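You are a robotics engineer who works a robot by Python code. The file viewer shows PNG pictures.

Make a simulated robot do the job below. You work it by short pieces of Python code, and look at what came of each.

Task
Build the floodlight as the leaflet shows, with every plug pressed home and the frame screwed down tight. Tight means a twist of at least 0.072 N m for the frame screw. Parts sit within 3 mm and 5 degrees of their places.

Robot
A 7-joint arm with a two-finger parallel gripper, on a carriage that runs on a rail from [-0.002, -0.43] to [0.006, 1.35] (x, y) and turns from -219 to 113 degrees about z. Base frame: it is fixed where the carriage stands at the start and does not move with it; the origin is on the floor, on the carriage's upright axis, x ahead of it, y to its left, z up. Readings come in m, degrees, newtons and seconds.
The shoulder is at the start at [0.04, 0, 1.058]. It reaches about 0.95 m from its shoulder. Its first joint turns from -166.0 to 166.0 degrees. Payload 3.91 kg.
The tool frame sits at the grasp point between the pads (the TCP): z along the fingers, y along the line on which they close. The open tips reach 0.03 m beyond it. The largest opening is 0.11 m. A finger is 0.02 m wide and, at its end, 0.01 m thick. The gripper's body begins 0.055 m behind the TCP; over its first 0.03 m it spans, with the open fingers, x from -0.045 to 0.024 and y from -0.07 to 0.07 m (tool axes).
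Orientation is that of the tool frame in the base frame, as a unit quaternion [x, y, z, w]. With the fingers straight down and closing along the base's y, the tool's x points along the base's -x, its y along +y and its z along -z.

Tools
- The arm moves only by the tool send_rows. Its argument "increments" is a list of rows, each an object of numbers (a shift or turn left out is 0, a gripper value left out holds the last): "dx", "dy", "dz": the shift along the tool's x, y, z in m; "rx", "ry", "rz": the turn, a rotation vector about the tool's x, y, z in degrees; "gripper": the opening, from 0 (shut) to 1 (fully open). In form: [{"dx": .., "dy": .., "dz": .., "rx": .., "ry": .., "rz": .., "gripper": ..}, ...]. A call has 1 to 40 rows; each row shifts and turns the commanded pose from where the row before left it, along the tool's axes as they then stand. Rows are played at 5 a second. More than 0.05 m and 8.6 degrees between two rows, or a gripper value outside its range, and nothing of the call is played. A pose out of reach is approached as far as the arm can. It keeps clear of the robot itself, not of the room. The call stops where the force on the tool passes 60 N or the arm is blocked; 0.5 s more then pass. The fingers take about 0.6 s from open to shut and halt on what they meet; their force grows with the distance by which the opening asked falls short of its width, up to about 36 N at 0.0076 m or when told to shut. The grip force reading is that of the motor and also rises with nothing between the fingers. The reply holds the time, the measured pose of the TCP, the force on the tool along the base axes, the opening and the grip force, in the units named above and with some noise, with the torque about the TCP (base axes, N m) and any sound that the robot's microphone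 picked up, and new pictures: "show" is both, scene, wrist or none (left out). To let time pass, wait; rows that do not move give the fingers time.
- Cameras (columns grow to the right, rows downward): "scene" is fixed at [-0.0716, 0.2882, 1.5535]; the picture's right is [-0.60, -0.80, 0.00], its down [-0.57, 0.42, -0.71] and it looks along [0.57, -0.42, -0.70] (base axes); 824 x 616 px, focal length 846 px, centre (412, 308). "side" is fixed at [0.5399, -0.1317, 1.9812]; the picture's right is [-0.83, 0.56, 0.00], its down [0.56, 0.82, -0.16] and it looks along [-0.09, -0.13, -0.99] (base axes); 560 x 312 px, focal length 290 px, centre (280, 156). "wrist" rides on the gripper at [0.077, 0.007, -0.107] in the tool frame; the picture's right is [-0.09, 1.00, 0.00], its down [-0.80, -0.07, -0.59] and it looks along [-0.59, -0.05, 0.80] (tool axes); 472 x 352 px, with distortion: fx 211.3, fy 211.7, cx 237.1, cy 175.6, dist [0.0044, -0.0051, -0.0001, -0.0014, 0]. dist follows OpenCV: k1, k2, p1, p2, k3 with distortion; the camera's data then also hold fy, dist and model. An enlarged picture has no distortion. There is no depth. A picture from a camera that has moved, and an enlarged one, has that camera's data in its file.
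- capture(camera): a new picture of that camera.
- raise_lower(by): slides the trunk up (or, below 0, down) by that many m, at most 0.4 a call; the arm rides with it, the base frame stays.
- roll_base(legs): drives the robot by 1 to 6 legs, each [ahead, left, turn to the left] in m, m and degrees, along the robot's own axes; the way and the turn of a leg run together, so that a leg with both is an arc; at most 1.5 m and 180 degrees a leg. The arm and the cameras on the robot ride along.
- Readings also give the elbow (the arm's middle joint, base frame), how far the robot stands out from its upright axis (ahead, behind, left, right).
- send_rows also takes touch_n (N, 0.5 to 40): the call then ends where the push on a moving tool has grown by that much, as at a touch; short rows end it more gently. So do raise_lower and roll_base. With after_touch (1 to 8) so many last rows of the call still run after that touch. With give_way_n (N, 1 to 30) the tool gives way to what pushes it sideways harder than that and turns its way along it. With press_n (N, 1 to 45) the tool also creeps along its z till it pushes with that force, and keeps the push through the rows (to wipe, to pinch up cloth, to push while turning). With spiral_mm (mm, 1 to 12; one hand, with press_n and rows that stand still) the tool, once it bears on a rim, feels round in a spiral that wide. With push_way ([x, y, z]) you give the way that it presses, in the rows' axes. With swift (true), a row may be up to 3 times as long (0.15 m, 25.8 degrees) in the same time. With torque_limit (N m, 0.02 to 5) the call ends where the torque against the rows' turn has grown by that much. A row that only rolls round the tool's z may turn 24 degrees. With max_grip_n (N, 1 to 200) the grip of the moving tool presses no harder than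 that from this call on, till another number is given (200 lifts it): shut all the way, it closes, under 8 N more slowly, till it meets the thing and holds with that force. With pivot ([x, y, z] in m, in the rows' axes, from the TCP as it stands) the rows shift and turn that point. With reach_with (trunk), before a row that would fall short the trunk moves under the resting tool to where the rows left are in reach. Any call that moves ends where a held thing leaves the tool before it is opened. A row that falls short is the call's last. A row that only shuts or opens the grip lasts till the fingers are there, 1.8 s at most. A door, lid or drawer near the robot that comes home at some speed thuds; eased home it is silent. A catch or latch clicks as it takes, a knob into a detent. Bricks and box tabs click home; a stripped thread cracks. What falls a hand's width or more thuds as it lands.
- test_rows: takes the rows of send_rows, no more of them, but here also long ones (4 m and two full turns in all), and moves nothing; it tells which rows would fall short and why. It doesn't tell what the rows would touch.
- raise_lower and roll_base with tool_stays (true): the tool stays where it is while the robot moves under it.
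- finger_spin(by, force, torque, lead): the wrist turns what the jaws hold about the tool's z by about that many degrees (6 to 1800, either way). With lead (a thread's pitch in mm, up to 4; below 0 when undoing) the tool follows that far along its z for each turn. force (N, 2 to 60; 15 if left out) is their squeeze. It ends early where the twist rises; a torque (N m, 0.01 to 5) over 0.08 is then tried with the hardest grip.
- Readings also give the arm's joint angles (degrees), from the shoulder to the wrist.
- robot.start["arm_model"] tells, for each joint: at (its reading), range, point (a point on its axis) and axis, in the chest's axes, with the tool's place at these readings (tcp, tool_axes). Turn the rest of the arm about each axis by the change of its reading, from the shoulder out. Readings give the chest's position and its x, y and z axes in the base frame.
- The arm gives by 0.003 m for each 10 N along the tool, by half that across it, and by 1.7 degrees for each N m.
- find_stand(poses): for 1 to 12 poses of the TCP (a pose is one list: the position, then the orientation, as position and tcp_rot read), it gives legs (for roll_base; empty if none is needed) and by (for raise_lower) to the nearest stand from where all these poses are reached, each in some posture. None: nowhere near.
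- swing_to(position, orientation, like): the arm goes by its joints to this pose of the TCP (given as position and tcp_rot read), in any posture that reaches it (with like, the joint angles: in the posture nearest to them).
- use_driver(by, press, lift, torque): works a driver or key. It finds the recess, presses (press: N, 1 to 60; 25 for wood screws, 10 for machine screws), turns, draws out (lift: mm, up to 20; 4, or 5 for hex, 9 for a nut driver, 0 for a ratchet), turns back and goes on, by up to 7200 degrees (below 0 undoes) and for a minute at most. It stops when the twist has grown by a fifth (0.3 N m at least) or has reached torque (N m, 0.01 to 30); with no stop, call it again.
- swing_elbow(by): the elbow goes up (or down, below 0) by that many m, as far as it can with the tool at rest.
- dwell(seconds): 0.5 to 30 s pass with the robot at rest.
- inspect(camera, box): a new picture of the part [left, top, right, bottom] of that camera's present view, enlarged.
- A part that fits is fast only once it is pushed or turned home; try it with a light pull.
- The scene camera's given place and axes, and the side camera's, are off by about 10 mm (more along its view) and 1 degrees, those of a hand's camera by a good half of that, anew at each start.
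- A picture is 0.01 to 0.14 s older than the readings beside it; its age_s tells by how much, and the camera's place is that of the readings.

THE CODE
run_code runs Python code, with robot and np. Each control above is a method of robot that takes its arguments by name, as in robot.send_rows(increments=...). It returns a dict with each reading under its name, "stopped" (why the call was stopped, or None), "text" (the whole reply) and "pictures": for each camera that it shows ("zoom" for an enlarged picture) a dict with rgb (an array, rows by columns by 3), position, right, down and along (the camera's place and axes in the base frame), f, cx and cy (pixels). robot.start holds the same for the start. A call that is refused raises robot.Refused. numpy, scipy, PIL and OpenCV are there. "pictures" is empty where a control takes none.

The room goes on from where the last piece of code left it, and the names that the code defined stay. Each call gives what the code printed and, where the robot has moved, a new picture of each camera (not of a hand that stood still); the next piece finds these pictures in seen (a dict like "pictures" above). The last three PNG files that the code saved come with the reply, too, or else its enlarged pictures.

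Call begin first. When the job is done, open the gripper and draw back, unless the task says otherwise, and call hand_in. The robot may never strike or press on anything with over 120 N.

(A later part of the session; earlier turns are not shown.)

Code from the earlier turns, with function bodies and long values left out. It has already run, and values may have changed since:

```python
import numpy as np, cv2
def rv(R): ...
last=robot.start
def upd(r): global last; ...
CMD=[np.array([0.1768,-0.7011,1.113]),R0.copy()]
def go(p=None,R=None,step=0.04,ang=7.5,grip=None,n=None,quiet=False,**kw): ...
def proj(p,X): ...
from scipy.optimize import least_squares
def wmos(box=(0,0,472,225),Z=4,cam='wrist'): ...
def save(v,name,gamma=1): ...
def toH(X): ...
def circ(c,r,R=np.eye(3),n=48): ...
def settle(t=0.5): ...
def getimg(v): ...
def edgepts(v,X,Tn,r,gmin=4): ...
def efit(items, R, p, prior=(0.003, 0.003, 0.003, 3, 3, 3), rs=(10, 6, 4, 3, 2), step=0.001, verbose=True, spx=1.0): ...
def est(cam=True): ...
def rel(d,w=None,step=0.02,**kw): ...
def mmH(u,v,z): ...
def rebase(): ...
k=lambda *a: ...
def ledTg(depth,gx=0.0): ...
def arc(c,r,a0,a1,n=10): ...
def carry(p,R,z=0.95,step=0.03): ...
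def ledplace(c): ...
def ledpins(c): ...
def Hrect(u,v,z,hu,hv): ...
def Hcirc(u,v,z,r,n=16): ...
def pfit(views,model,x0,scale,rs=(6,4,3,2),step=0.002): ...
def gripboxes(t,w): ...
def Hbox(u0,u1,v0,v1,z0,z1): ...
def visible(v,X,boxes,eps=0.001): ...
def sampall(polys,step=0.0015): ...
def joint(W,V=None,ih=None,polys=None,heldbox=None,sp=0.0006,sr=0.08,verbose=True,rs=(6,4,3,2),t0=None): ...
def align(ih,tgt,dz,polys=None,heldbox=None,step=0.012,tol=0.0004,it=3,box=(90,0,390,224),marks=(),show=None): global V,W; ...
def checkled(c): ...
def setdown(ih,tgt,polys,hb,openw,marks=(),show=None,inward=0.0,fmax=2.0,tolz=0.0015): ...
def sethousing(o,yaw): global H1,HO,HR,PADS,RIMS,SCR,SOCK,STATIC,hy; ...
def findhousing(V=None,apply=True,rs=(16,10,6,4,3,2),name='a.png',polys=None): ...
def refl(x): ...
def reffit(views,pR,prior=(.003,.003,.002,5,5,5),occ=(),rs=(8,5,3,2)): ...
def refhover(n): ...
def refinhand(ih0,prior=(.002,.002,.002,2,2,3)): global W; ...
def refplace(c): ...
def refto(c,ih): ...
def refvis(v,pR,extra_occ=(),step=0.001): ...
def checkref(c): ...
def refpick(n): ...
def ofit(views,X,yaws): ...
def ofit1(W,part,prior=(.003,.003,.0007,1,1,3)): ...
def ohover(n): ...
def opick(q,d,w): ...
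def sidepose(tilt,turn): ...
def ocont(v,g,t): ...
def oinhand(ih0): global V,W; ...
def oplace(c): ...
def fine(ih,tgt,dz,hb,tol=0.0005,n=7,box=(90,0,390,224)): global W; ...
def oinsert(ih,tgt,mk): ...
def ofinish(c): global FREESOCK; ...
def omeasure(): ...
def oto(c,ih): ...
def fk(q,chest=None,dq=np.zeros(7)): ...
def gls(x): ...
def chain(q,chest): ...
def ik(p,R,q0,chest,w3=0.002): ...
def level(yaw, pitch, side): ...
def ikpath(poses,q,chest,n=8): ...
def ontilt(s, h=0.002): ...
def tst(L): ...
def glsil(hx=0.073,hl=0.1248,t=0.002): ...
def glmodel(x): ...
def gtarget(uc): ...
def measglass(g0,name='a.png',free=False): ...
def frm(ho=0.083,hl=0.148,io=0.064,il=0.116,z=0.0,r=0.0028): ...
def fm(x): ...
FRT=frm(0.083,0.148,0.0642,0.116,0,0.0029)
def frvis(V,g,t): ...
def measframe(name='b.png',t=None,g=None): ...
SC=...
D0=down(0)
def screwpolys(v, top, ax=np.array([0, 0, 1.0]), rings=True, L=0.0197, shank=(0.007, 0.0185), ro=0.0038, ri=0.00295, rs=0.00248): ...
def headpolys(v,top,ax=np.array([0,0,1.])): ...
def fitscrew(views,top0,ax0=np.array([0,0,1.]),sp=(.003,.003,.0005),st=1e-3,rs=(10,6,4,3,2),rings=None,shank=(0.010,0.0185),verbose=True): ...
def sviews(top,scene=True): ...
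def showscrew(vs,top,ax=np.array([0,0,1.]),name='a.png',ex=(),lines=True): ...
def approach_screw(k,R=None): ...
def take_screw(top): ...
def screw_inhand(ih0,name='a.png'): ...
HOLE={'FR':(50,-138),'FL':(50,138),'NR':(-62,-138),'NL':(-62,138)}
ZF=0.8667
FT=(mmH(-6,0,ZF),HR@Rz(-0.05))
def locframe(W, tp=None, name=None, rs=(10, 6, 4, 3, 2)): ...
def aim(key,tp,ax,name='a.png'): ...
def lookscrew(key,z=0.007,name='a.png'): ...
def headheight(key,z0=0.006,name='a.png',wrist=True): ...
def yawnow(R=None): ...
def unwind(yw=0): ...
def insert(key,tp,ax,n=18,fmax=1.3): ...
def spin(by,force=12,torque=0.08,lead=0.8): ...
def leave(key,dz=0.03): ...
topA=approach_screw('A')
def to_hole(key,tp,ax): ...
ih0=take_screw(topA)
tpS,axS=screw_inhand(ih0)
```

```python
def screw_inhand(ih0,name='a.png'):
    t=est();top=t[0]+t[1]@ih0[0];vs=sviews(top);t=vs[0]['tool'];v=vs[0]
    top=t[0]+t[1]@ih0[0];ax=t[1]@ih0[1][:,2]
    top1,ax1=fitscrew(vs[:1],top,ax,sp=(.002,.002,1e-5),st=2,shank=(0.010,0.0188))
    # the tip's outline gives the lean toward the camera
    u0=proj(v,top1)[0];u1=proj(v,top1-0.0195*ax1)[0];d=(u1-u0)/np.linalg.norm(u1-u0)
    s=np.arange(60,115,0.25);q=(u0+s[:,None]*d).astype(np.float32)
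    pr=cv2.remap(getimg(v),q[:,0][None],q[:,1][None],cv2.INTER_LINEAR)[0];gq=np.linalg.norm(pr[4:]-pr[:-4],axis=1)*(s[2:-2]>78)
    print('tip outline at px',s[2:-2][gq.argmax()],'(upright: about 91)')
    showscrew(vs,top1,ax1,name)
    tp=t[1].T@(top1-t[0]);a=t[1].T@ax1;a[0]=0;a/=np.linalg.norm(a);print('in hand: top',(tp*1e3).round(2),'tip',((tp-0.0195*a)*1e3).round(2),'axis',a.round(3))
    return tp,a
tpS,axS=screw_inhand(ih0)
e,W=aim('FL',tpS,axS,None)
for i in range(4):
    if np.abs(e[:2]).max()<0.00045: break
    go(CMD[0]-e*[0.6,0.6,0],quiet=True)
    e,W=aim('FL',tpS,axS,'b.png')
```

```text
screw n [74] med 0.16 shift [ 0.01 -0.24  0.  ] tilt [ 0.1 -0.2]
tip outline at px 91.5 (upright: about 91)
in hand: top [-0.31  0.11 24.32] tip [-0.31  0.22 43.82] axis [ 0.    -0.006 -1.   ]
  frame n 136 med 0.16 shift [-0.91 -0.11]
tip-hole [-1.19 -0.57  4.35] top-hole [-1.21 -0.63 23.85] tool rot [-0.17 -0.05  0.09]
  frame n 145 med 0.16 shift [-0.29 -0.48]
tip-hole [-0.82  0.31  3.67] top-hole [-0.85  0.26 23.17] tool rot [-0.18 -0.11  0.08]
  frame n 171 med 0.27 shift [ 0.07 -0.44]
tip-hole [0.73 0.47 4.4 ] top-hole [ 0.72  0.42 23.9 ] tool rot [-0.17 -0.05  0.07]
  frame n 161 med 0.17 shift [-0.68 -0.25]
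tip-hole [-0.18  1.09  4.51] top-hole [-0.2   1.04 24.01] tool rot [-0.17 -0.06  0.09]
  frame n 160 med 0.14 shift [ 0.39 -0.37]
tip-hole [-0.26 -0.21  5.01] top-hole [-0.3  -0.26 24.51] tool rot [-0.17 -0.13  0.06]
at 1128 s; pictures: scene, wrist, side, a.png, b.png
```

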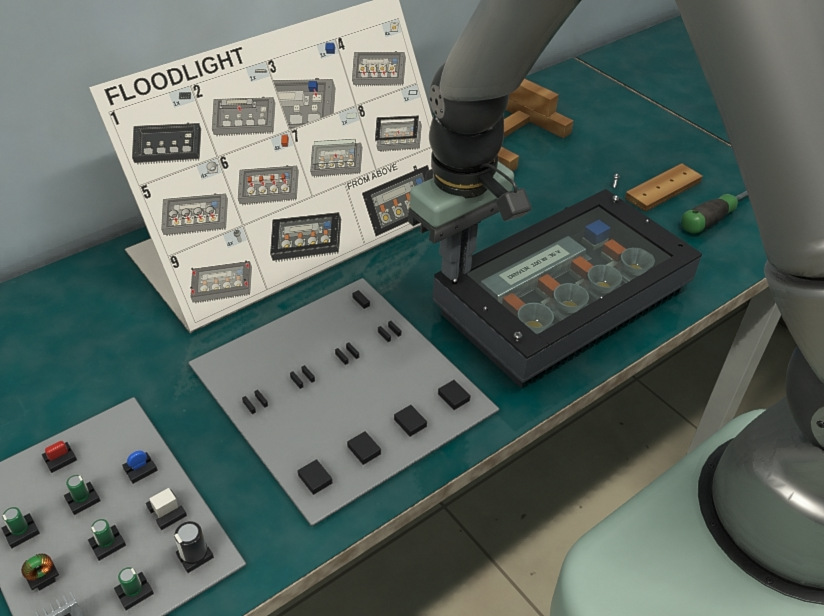

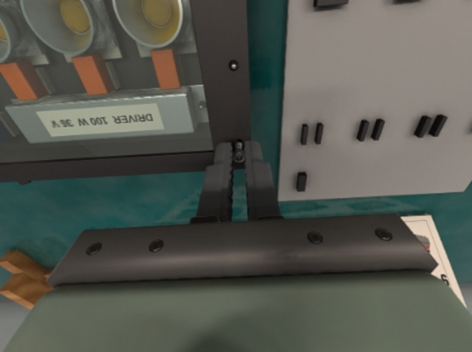

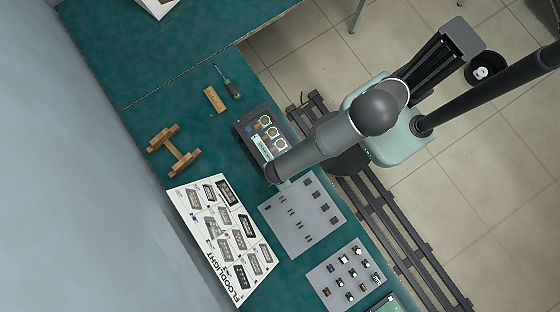

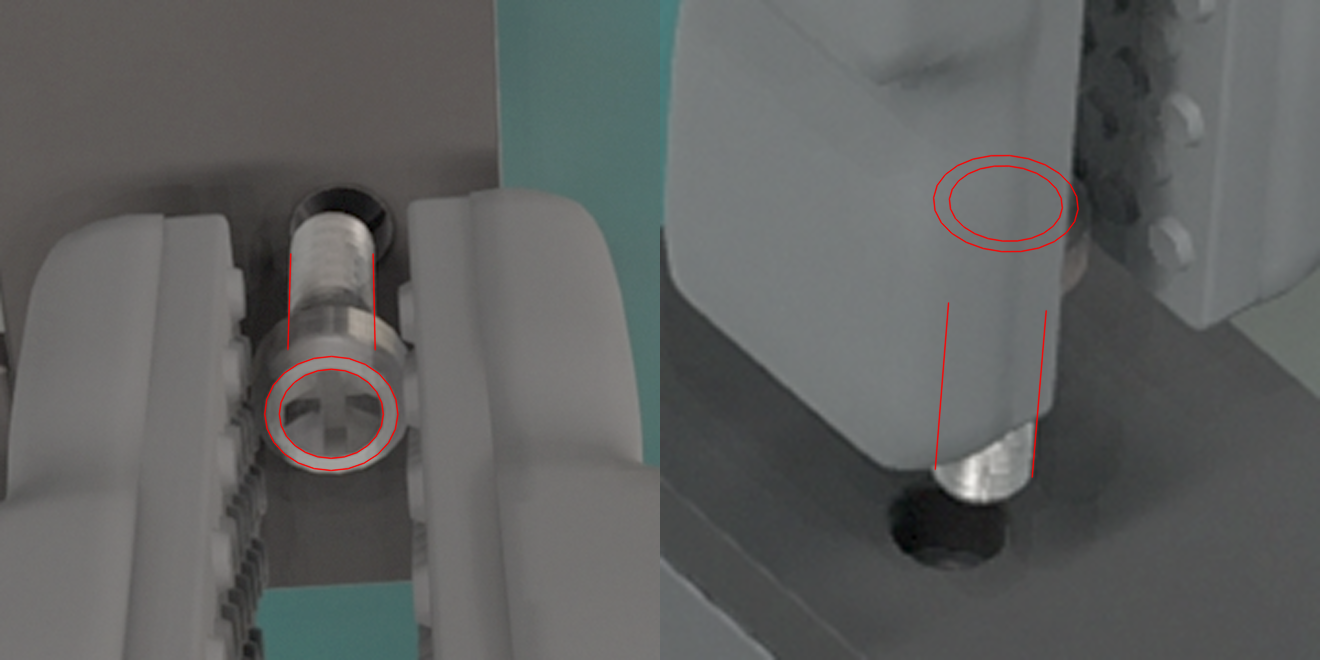

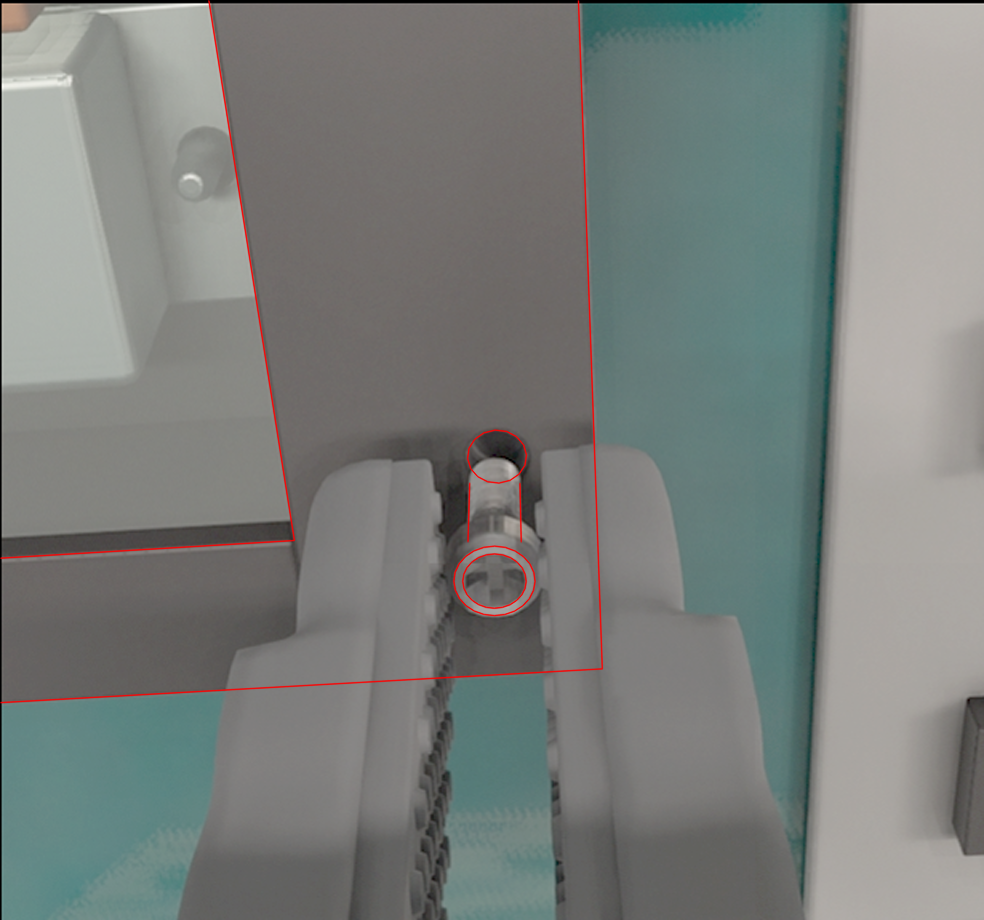

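```python
r=rel([0.0002,0.0001,-0.003],quiet=True)
d,f=insert('FL',tpS,axS)
e,W=aim('FL',tpS,axS)
```

```text
0 [-0.4 -1.1  0.4] [-0.16  0.05  0.16] 0.0083 10.0 [] []
1 [-1.  -0.  -0.8] [0.45 0.29 0.07] 0.0083 9.3 [] []
2 [-0.7 -0.4 -0.6] [0.08 0.52 0.03] 0.0083 9.4 [] []
3 [-0.2 -0.7 -2.1] [ 0.07  0.08 -0.22] 0.0083 9.7 [] []
4 [-0.5 -1.  -3.6] [ 0.06 -0.48 -0.36] 0.0083 8.9 [] []
5 [-0.3 -0.7 -4.6] [-0.27  0.1  -0.5 ] 0.0083 9.2 [] []
6 [-0.2 -0.6 -5.4] [-0.15 -0.12 -0.06] 0.0083 9.5 [] []
7 [-0.2 -0.3 -6. ] [-0.1   0.15 -0.04] 0.0083 9.2 [] []
8 [-1.2 -0.8 -7.5] [0.66 1.36 0.32] 0.0083 9.5 [] []
9 [-0.  -0.3 -8.7] [0.18 1.43 0.25] 0.0083 9.3 [] []
10 [-0.4 -1.1 -9.3] [ 0.14  0.97 -0.1 ] 0.0083 9.3 [] []
11 [ -0.1  -0.2 -10.1] [ 0.06  1.93 -0.29] 0.0083 8.7 [] []
12 [ -0.2   0.6 -11.8] [ 0.35  1.49 -0.61] 0.0084 9.1 [] []
13 [ -0.    0.5 -11.6] [0.91 2.61 2.03] 0.0084 9.4 [] []
  frame n 126 med 0.18 shift [-0.09  0.11]
tip-hole [  0.05   0.28 -11.62] top-hole [-0.01  0.2   7.88] tool rot [-0.09 -0.19  0.08]
at 1143 s; pictures: scene, wrist, side, a.png
```

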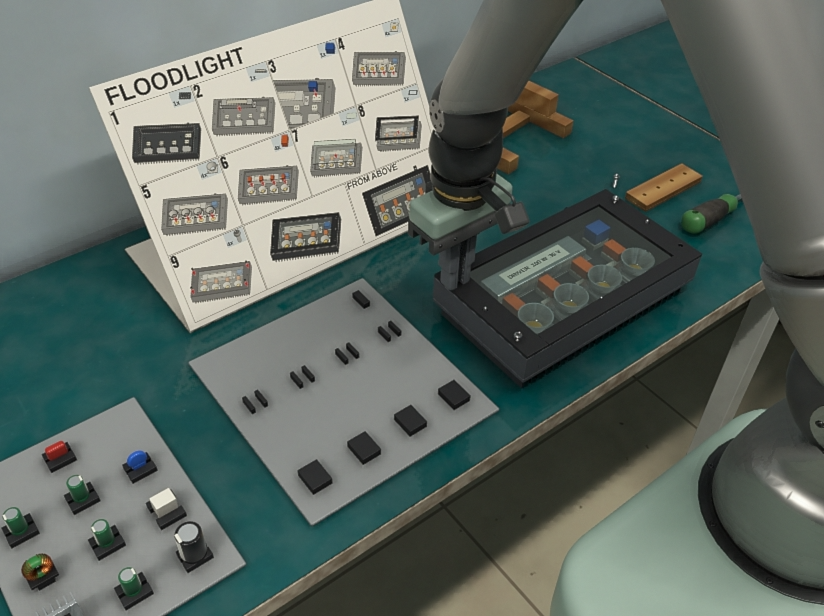

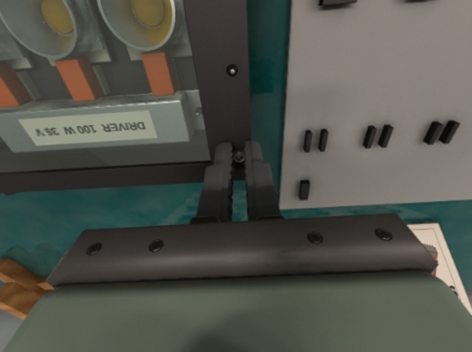

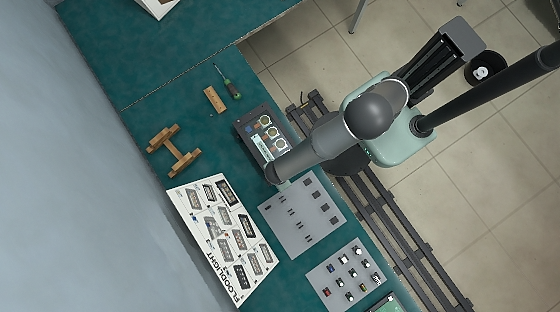

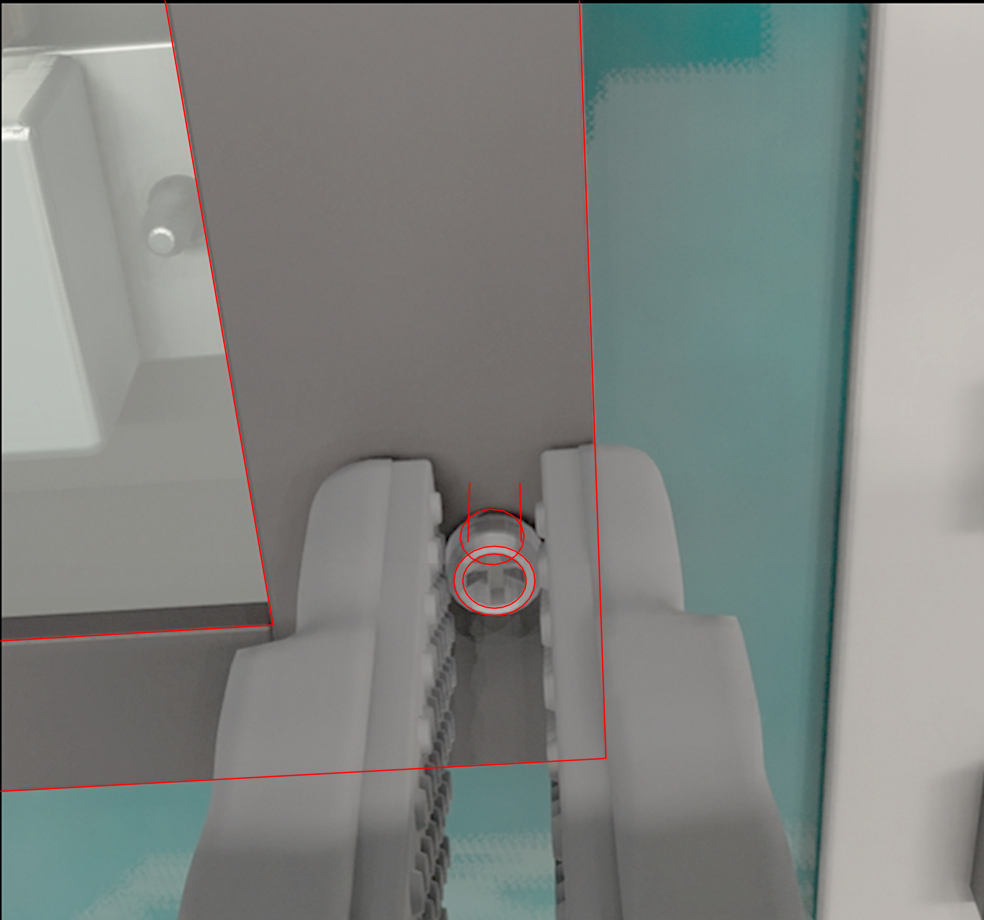

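```python
r=spin(360)
leave('FL',0.05)
z=headheight('FL',name='b.png')
r=go(np.r_[SC['D'],0.948],D0,step=0.025,grip=0.02/0.11)
topD=approach_screw('D')
```

```text
time: 1159.1 | position: [0.4866, -0.2122, 0.8973] | ft_force: [0.2, 0.5, -0.1] | mean force: [-0.03, -0.27, -0.31] | moment: [-0.04, -0.02, 0.0] | grip_width: 0.0153 | finger_force: 0.1 | joint angles: [-38.3, 43.7, -48.3, 118.2, 51.3, 41.5, 137.0] | fingers rolled: 360.0 | strokes: 3
t 1167.4 p [ 0.4855 -0.2137  0.9485] rv [0.11 0.11 0.34] F [-0.2, 0.0, 0.2] M [0.01, -0.02, -0.04] w 0.0153 gf 0.1 q [-8.2, 27.0, -10.2, 117.3, 7.8, 36.5, -6.9] stop None {}
head top above frame mm 6.6 score 45
crop origin 361 259 scale 7
crop origin 361 259 scale 7
crop origin 176 125 scale 5
t 1171.0 p [ 0.5606 -0.5879  0.948 ] rv [0.11 0.11 0.34] F [-0.1, 0.4, 0.0] M [-0.03, -0.02, 0.01] w 0.0204 gf 0.0 q [29.8, 50.9, -11.1, 71.3, 10.0, 58.8, -41.9] stop None {}
   err mm [-0.9  0.9  0. ] deg [0.11 0.11 0.34]
  screw n [71] med 0.13 shift [-0.01 -0.76 -0.  ] tilt [-0.  0.]
hover offset [ 0.44 -0.47] top [ 0.5615 -0.5896  0.82  ]
  screw n [73] med 0.16 shift [-0.73 -0.39  0.  ] tilt [-0.  0.]
offset [-1.15 -1.07 -0.39] rot [0.03 0.15 0.18]
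  screw n [76] med 0.11 shift [-0.31  0.31  0.  ] tilt [0. 0.]
offset [-0.04  0.34  0.14] rot [0.04 0.08 0.19]
at 1176 s; pictures: scene, wrist, side, b.png, a.png
```

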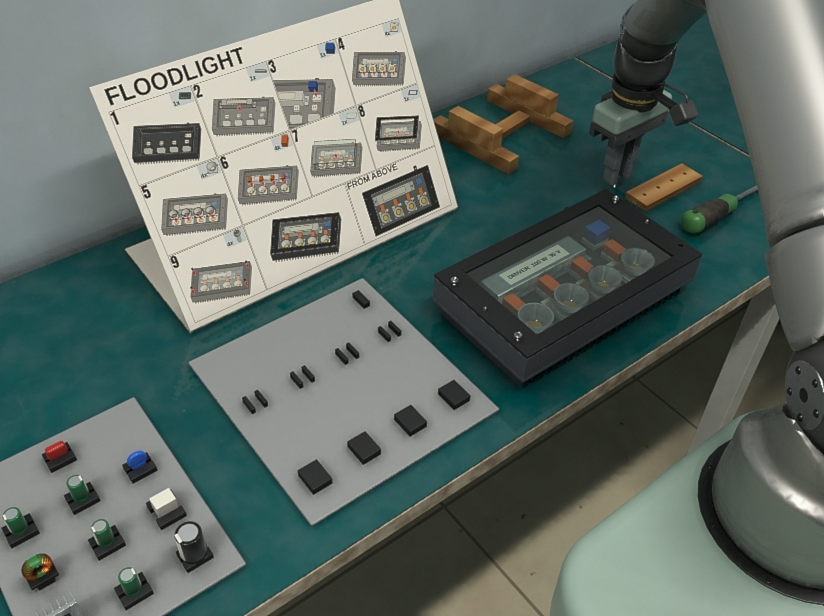

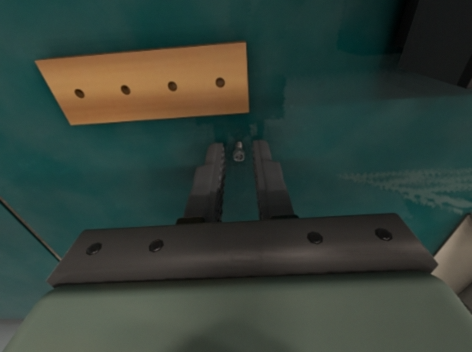

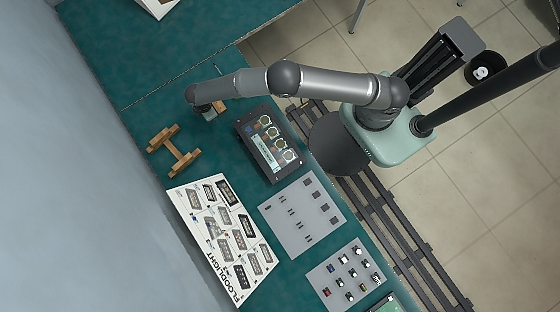

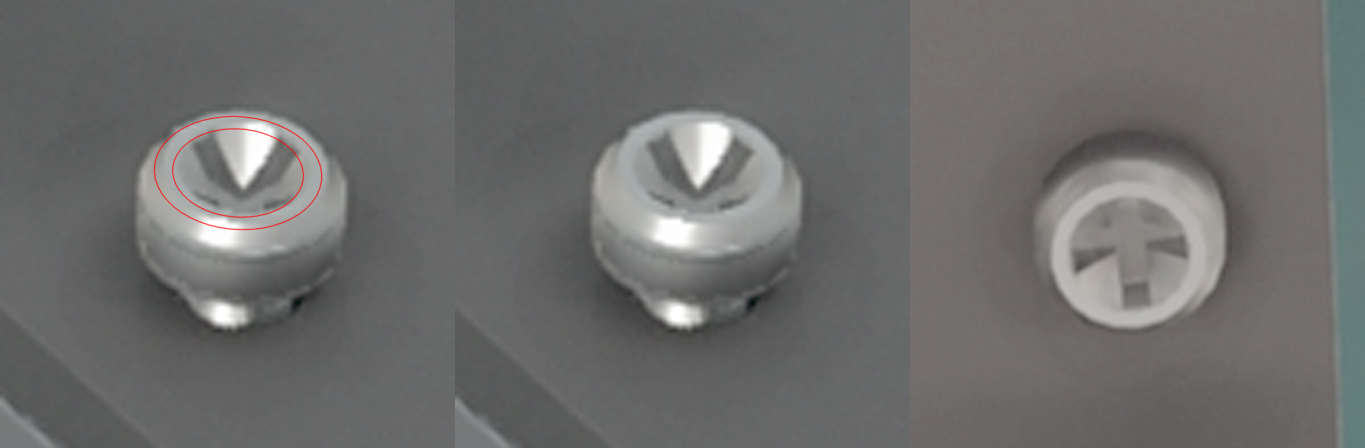

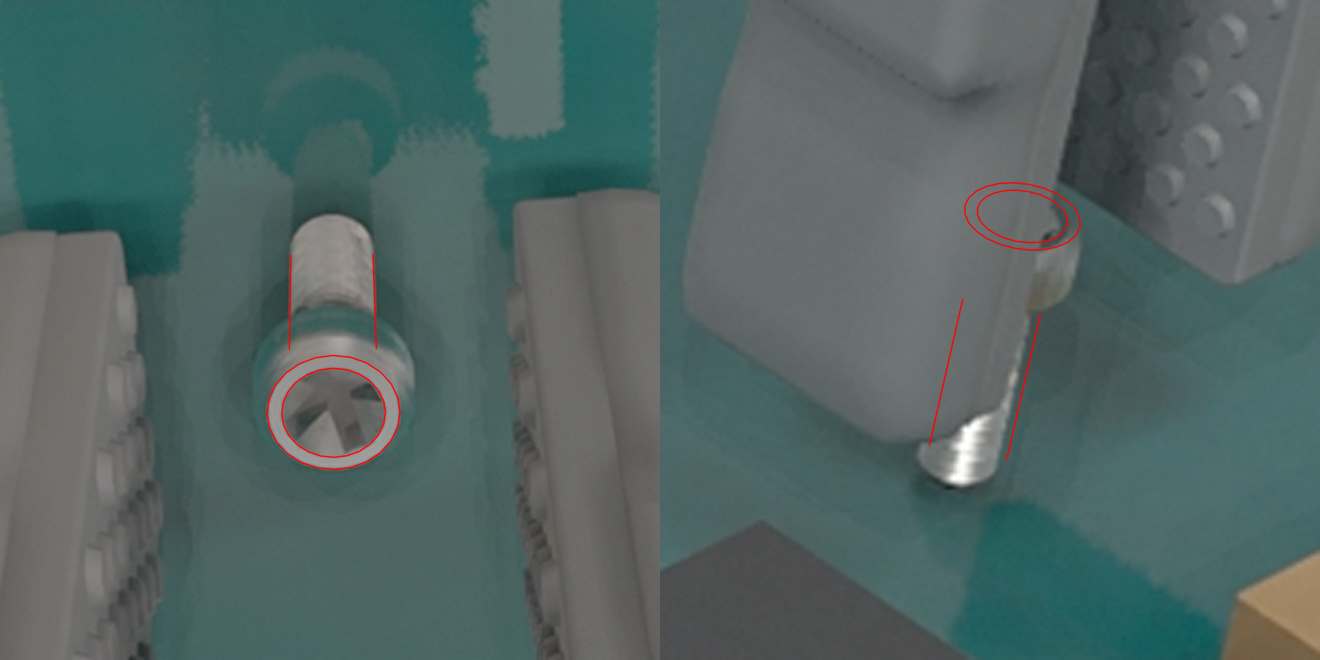

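```python
ih0=take_screw(topD)
tpS,axS=screw_inhand(ih0)
if last['grip_width']>0.007 and np.degrees(np.arccos(-axS[2]))<5:
    e=to_hole('NR',tpS,axS)
```

```text
0.0145 0.0139 0.0 [0.5, 0.8, 0.2] [] None
0.0108 0.0111 0.1 [0.7, 0.0, 0.1] [] None
0.006 0.0084 8.4 [-0.2, -0.3, 0.5] [] None
0.0 0.0077 35.7 [-0.1, -0.8, -0.4] [] None
grip 0.0077 35.6
  screw n [70] med 0.18 shift [ 0.05 -0.31 -0.  ] tilt [ 1.6 -0. ]
tip outline at px 90.75 (upright: about 91)
in hand: top [-0.04  0.03 24.83] tip [-0.04  0.57 44.32] axis [ 0.    -0.028 -1.   ]
t 1184.1 p [ 0.3702 -0.4868  0.9239] rv [0.11 0.11 0.34] F [0.0, -0.6, -0.7] M [0.02, 0.03, -0.02] w 0.0077 gf 35.7 q [30.2, 28.2, -11.5, 120.9, 10.2, 31.8, -48.7] stop None {}
   err mm [-1.   0.6  0.9] deg [0.11 0.11 0.34]
  frame n 177 med 0.22 shift [-0.61 -0.4 ]
tip-hole [-0.22  0.85 12.92] top-hole [-0.19  0.31 32.42] tool rot [-0.01  0.08  0.16]
  frame n 140 med 0.18 shift [-0.28  0.14]
tip-hole [0.69 0.11 5.92] top-hole [ 0.71 -0.46 25.42] tool rot [0.08 0.07 0.2 ]
  frame n 122 med 0.15 shift [-0.64 -0.21]
tip-hole [ 0.07 -0.69  4.37] top-hole [ 0.12 -1.25 23.87] tool rot [0.04 0.14 0.14]
  frame n 123 med 0.32 shift [-0.47 -0.19]
tip-hole [0.07 0.71 2.83] top-hole [ 0.11  0.14 22.32] tool rot [0.07 0.1  0.19]
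  frame n 120 med 0.37 shift [-0.19  0.18]
tip-hole [-0.44 -0.11  2.69] top-hole [-0.39 -0.67 22.18] tool rot [0.05 0.12 0.19]
at 1189 s; pictures: scene, wrist, side, a.png, b.png
```

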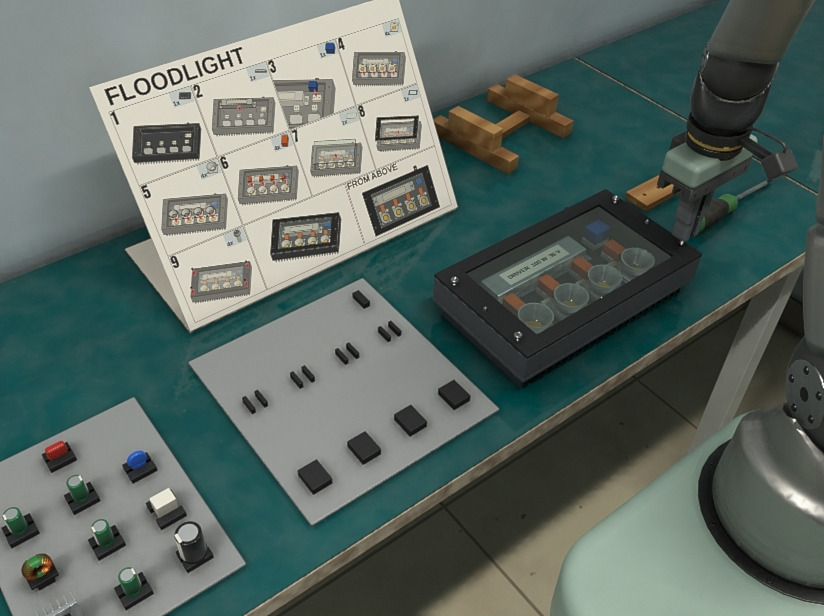

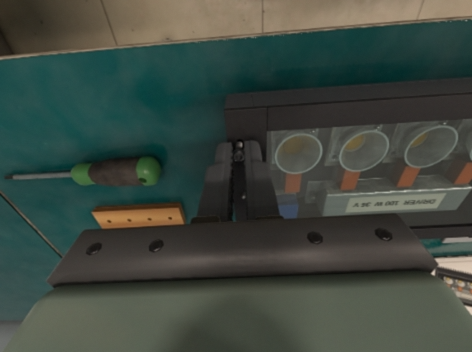

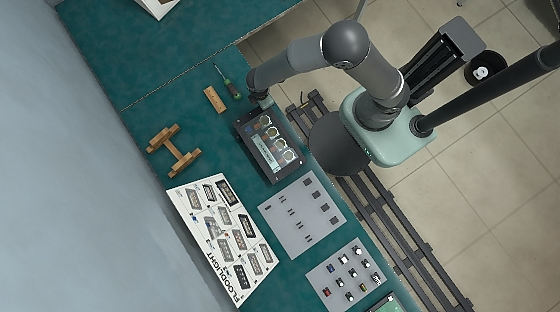

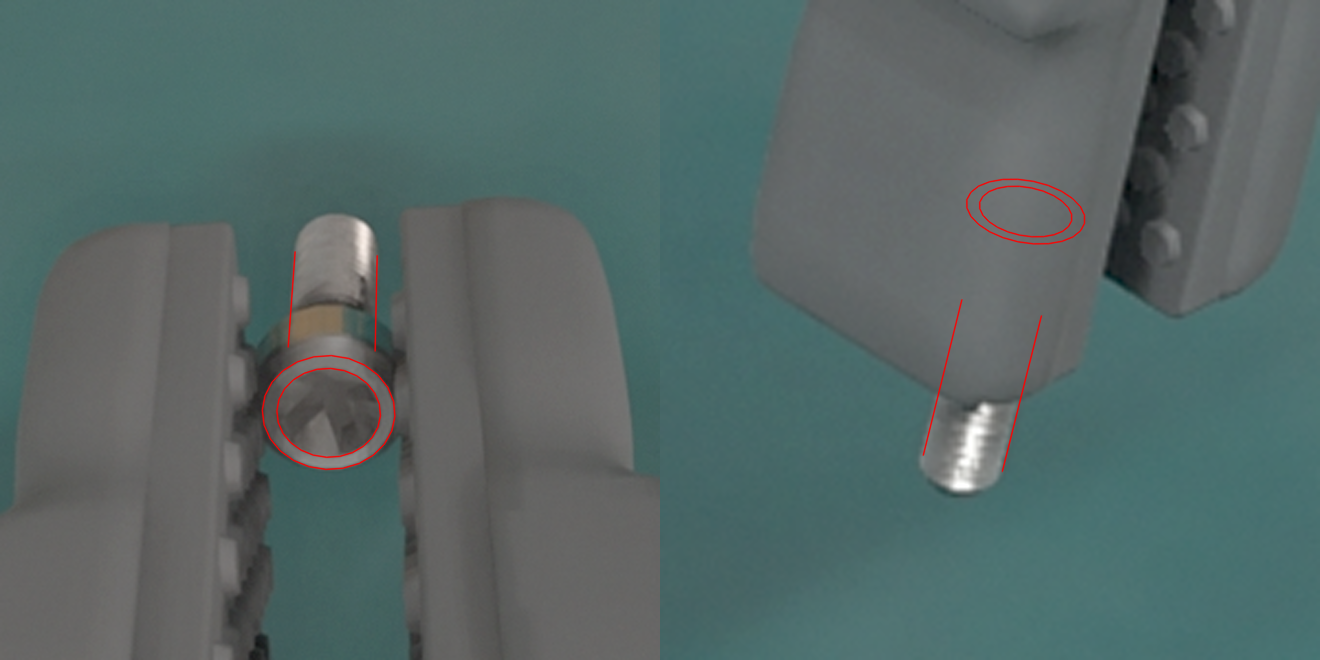

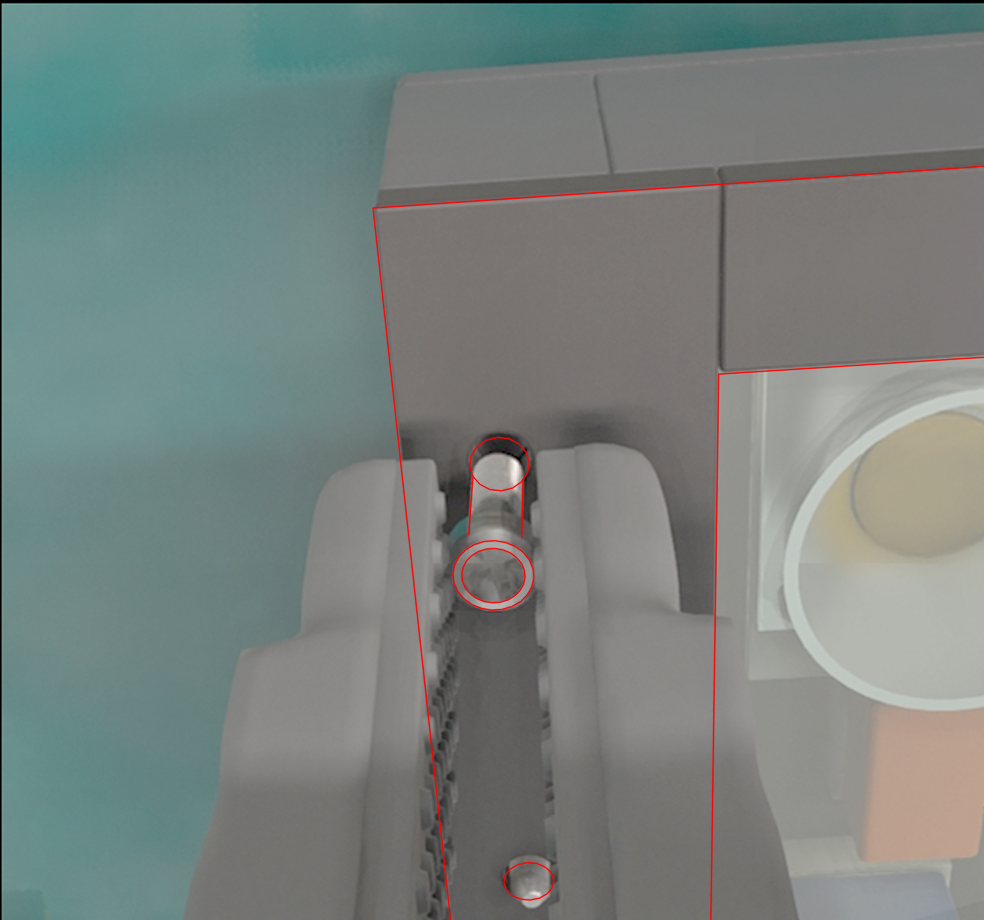

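```python
r=rel([0.0002,0.0002,-0.001],quiet=True)
d,f=insert('NR',tpS,axS)
e,W=aim('NR',tpS,axS)
```

```text
0 [-0.8  0.8  0.2] [-0.15 -0.32 -0.11] 0.0077 36.1 [] []
1 [-0.3  1.1 -0.5] [-0.24 -0.02  0.01] 0.0077 36.1 [] []
2 [-0.3 -0.1 -2. ] [ 0.12  0.09 -0.46] 0.0077 35.8 [] []
3 [-0.4 -0.6 -2.7] [ 0.03 -0.07 -0.06] 0.0077 35.9 [] []
4 [-0.1 -1.  -3.1] [-0.37 -0.44 -0.43] 0.0077 36.3 [] []
5 [ 0.2 -0.8 -4. ] [-0.56  0.04  0.18] 0.0077 35.4 [] []
6 [-1.1 -0.1 -6. ] [ 0.26  0.23 -0.31] 0.0077 36.0 [] []
7 [-0.6 -0.2 -7.3] [-0.07  0.61  0.39] 0.0077 35.1 [] []
8 [-0.2 -0.2 -8.4] [-0.01  0.36  0.07] 0.0077 36.0 [] []
9 [-0.3 -0.1 -8.7] [ 0.14  0.15 -0.01] 0.0077 35.8 [] []
10 [-0.3 -0.1 -9.9] [-0.08  0.48 -0.12] 0.0078 35.7 [] []
11 [ -0.1   0.4 -11.5] [-0.17  1.26 -0.19] 0.0078 36.1 [] []
12 [ -0.2   0.4 -12.2] [-0.37  1.38  0.15] 0.0078 35.7 [] []
13 [ -0.2   0.5 -12.5] [-2.29  2.27  2.76] 0.0078 35.7 [] []
  frame n 99 med 0.33 shift [-0.17 -0.55]
tip-hole [  0.01   0.69 -12.3 ] top-hole [0.1  0.09 7.2 ] tool rot [0.17 0.26 0.1 ]
at 1204 s; pictures: scene, wrist, side, a.png
```

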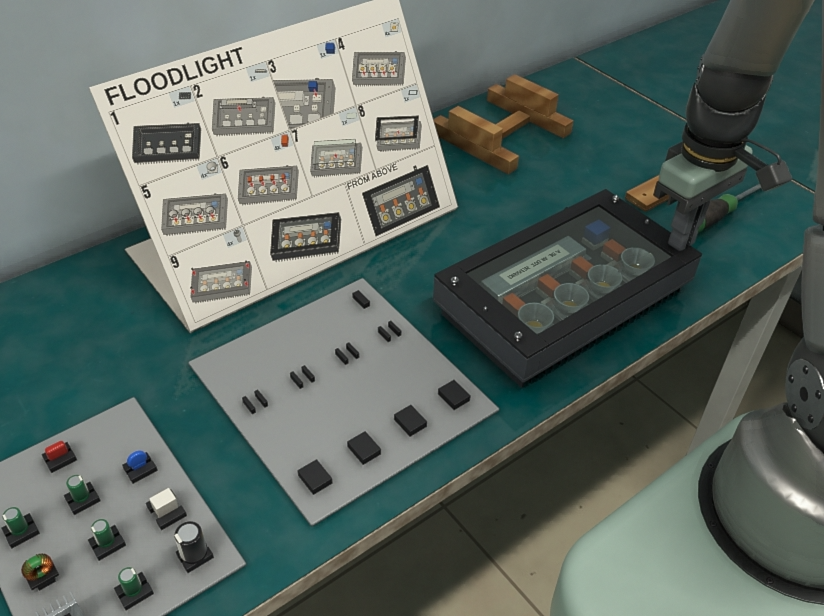

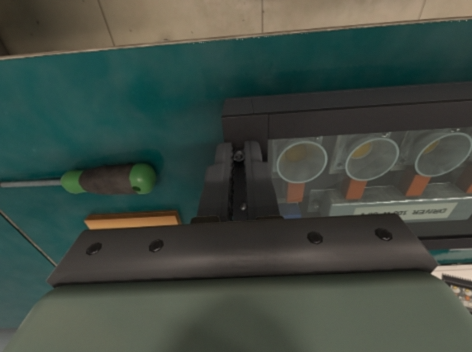

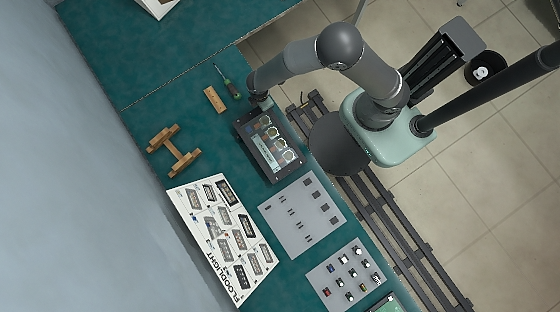

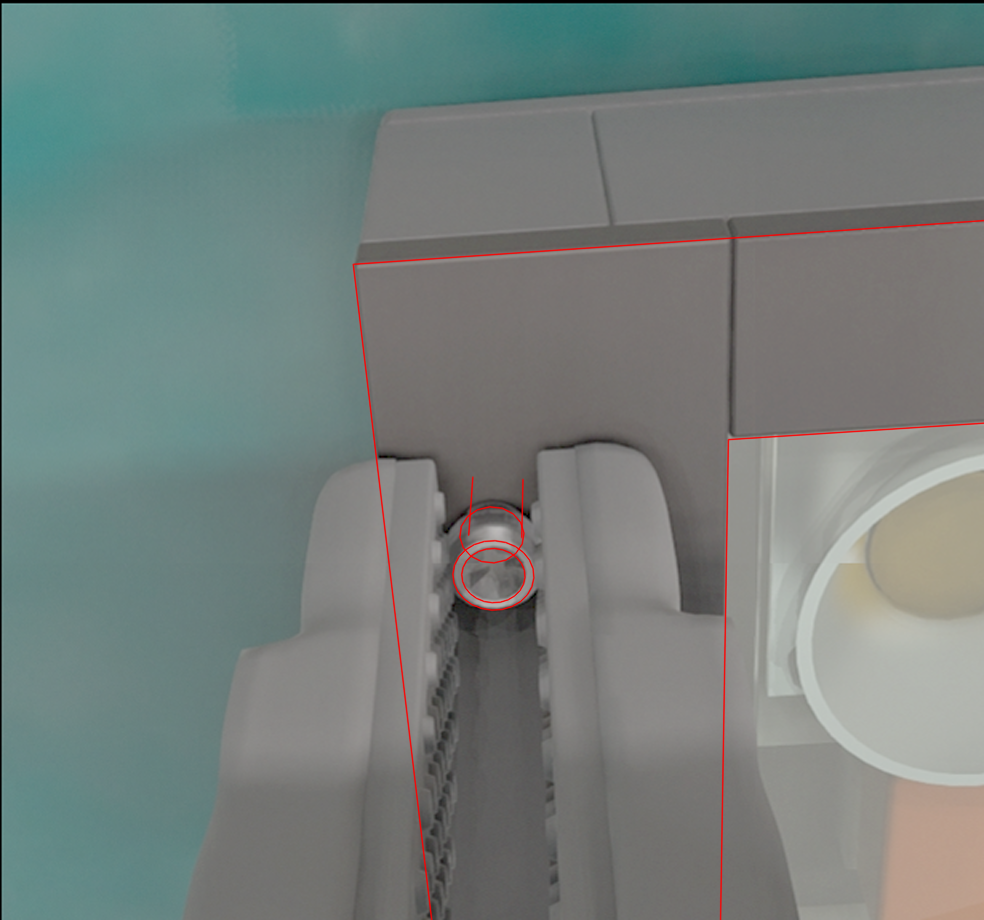

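```python
r=spin(360)
leave('NR',0.05)
z=headheight('NR')
for k in('FR','FL','NL'): headheight(k,name='b.png',wrist=False)
V=wmos((425,180,725,395),4,'scene')
q=efit([(V,FRT)],FT[1],FT[0],prior=(.003,.003,1e-6,1e-3,1e-3,3),step=0.002)
print((toH(q[0])*1e3).round(2));save(V,'c.png',0.6)
```

```text
time: 1220.3 | position: [0.3713, -0.4876, 0.899] | ft_force: [0.4, -0.6, 0.2] | mean force: [-0.33, 0.11, -0.09] | moment: [0.01, 0.03, 0.01] | grip_width: 0.0158 | finger_force: 0.1 | joint angles: [1.6, 41.5, -46.9, 121.0, 49.5, 39.2, 98.1] | fingers rolled: 360.0 | strokes: 3
t 1228.8 p [ 0.371  -0.4881  0.9482] rv [ 0.11 -0.34  0.34] F [0.4, -0.1, 0.4] M [0.03, -0.01, -0.01] w 0.0158 gf 0.0 q [32.8, 25.2, -8.6, 120.3, 6.9, 34.8, -46.2] stop None {}
head top above frame mm 6.7 score 51
crop origin 361 259 scale 7
crop origin 361 259 scale 7
crop origin 176 117 scale 5
head top above frame mm 6.5 score 50
crop origin 361 259 scale 7
crop origin 361 259 scale 7
head top above frame mm 7.4 score 41
crop origin 361 259 scale 7
crop origin 361 259 scale 7
head top above frame mm 7.9 score 45
crop origin 361 259 scale 7
crop origin 361 259 scale 7
efit n [(892, 910)] med px 0.65 shift [ 0.15 -0.43 -0.  ] [ 0.    0.   -0.02]
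[ -5.85  -0.43 866.7 ]
at 1229 s; pictures: scene, wrist, side, a.png, b.png, c.png
```

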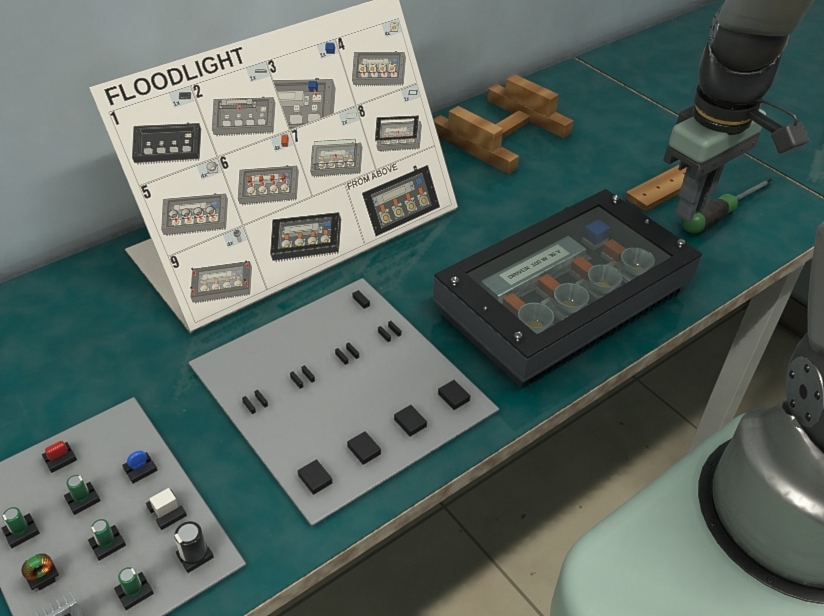

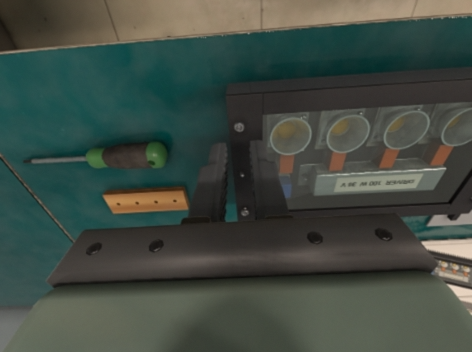

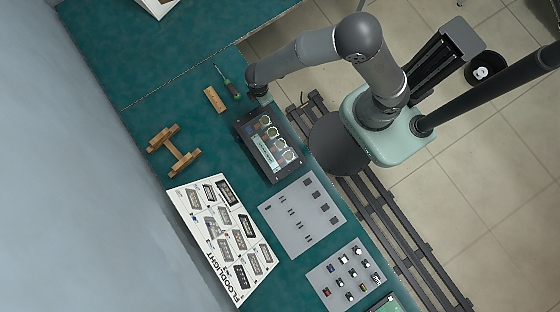

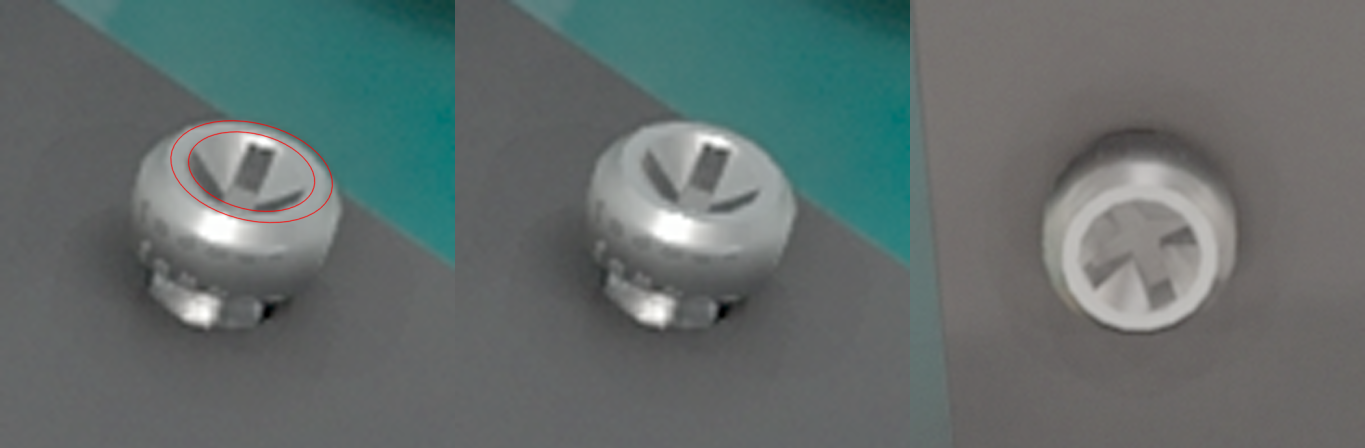

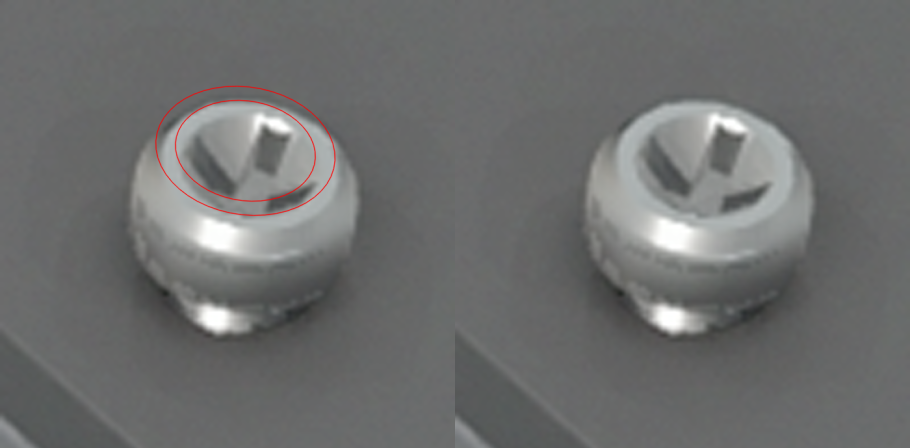

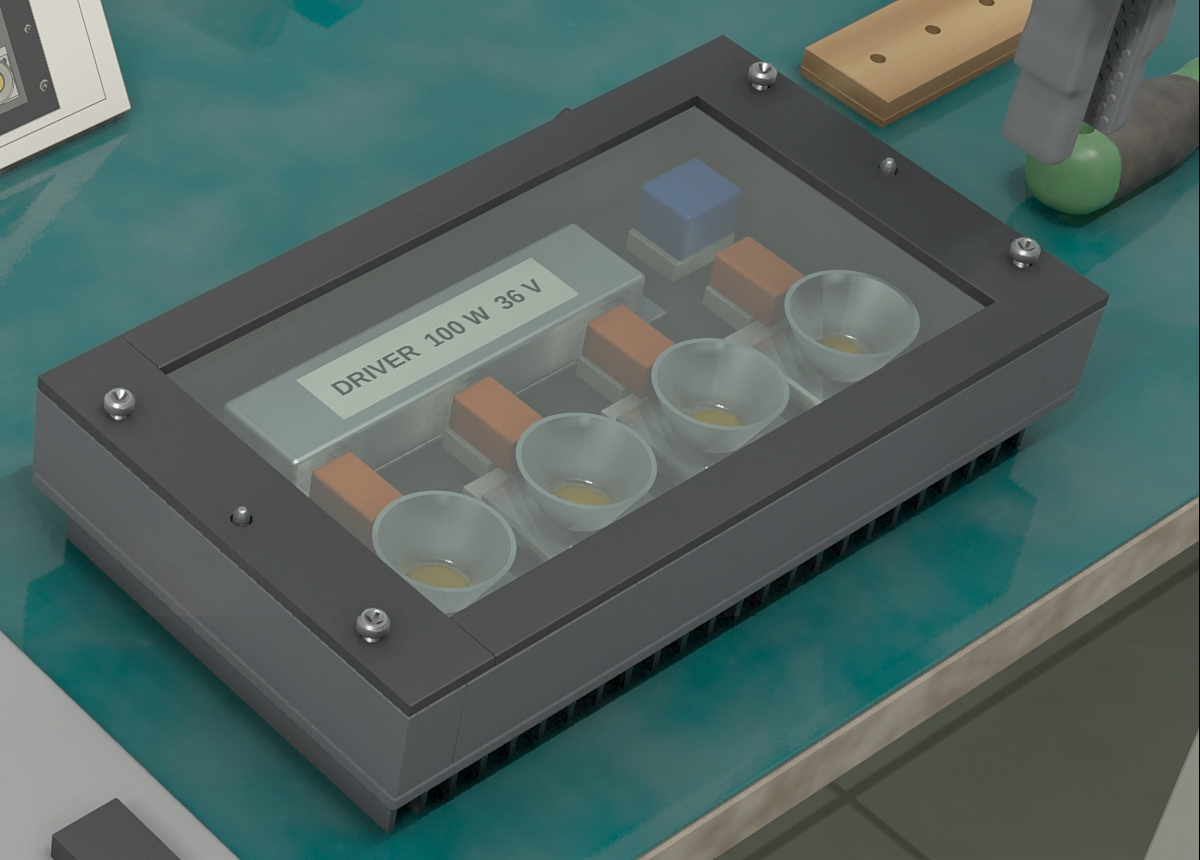

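```python
FT=(q[0].copy(),q[1].copy())
def holepos(key): return FT[0]+FT[1]@[(HOLE[key][0]+6)*1e-3,HOLE[key][1]*1e-3,0]
def fithead(W,top,rs=(10,6,4,3,2)):
    P=[circ([0,0,0],0.00365,n=40),circ([0,0,0],0.00285,n=40)]
    X=np.vstack([(p[:-1]+p[1:])/2 for p in P]);Tn=np.vstack([np.diff(p,axis=0) for p in P]);Tn/=np.linalg.norm(Tn,axis=1)[:,None]
    bestv=None
    for dx in np.arange(-.002,.00201,.0002):
        for dy in np.arange(-.002,.00201,.0002):
            Xs=X+top+[dx,dy,0];u,n,ok=edgepts(W,Xs,Tn,2,gmin=5);e=((proj(W,Xs)-u)*n).sum(1);s=(ok*np.exp(-0.5*(e/1.0)**2)).sum()
            if bestv is None or s>bestv[0]: bestv=(s,dx,dy)
    x=np.array(bestv[1:])
    for r in(2,2):
        u,n,ok=edgepts(W,X+top+np.r_[x,0],Tn,r);res=lambda x:((proj(W,X[ok]+top+np.r_[x,0])-u[ok])*n[ok]).sum(1)
        x=least_squares(res,x,x_scale=[1e-3]*2,loss='cauchy',f_scale=0.7).x
    return top+np.r_[x,0],bestv[0]
def onhead(key,ztop,depth=0.003,name='a.png'):
    top=holepos(key)+[0,0,ztop];zt=top[2]-depth+0.03
    if np.linalg.norm(CMD[0][:2]-top[:2])>0.01:
        go(np.r_[CMD[0][:2],max(CMD[0][2],0.93)],step=0.015,quiet=True);go(np.r_[top[:2],0.93],D0,step=0.025,quiet=True)
    go(np.r_[top[:2],zt+0.006],D0,step=0.008,grip=0.018/0.11,quiet=True)
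    for i in range(7):
        settle();vs=sviews(top,False);t=vs[0]['tool'];t1,s=fithead(vs[0],top)
        d=np.r_[t1[:2]-(t[0]+0.028*t[1][:,2])[:2],zt-t[0][2]];print('offset',(d*1e3).round(2),'score',round(s),'rot',rv(t[1]@D0.T).round(2),np.array(last['mean force']))
        if i and np.abs(d[:2]).max()<0.00045 and abs(d[2])<0.00045: break
        if i<6: go(CMD[0]+d*([0.8,0.8,0.9] if i==0 else 0.55),step=0.003,quiet=True)
    vs=sviews(top);showscrew(vs,t1,name=name)
    return t1
t1=onhead('NR',0.0067)
```

```text
offset [-0.93  0.31 -6.22] score 74 rot [ 0.12 -0.26  0.32] [-0.06  0.31  0.25]
offset [ 0.07  0.84 -0.78] score 69 rot [ 0.14 -0.23  0.33] [ 0.09 -0.13  0.1 ]
offset [0.07 0.06 0.11] score 71 rot [ 0.13 -0.21  0.38] [-0.07  0.31 -0.16]
at 1233 s; pictures: scene, wrist, side, a.png
```

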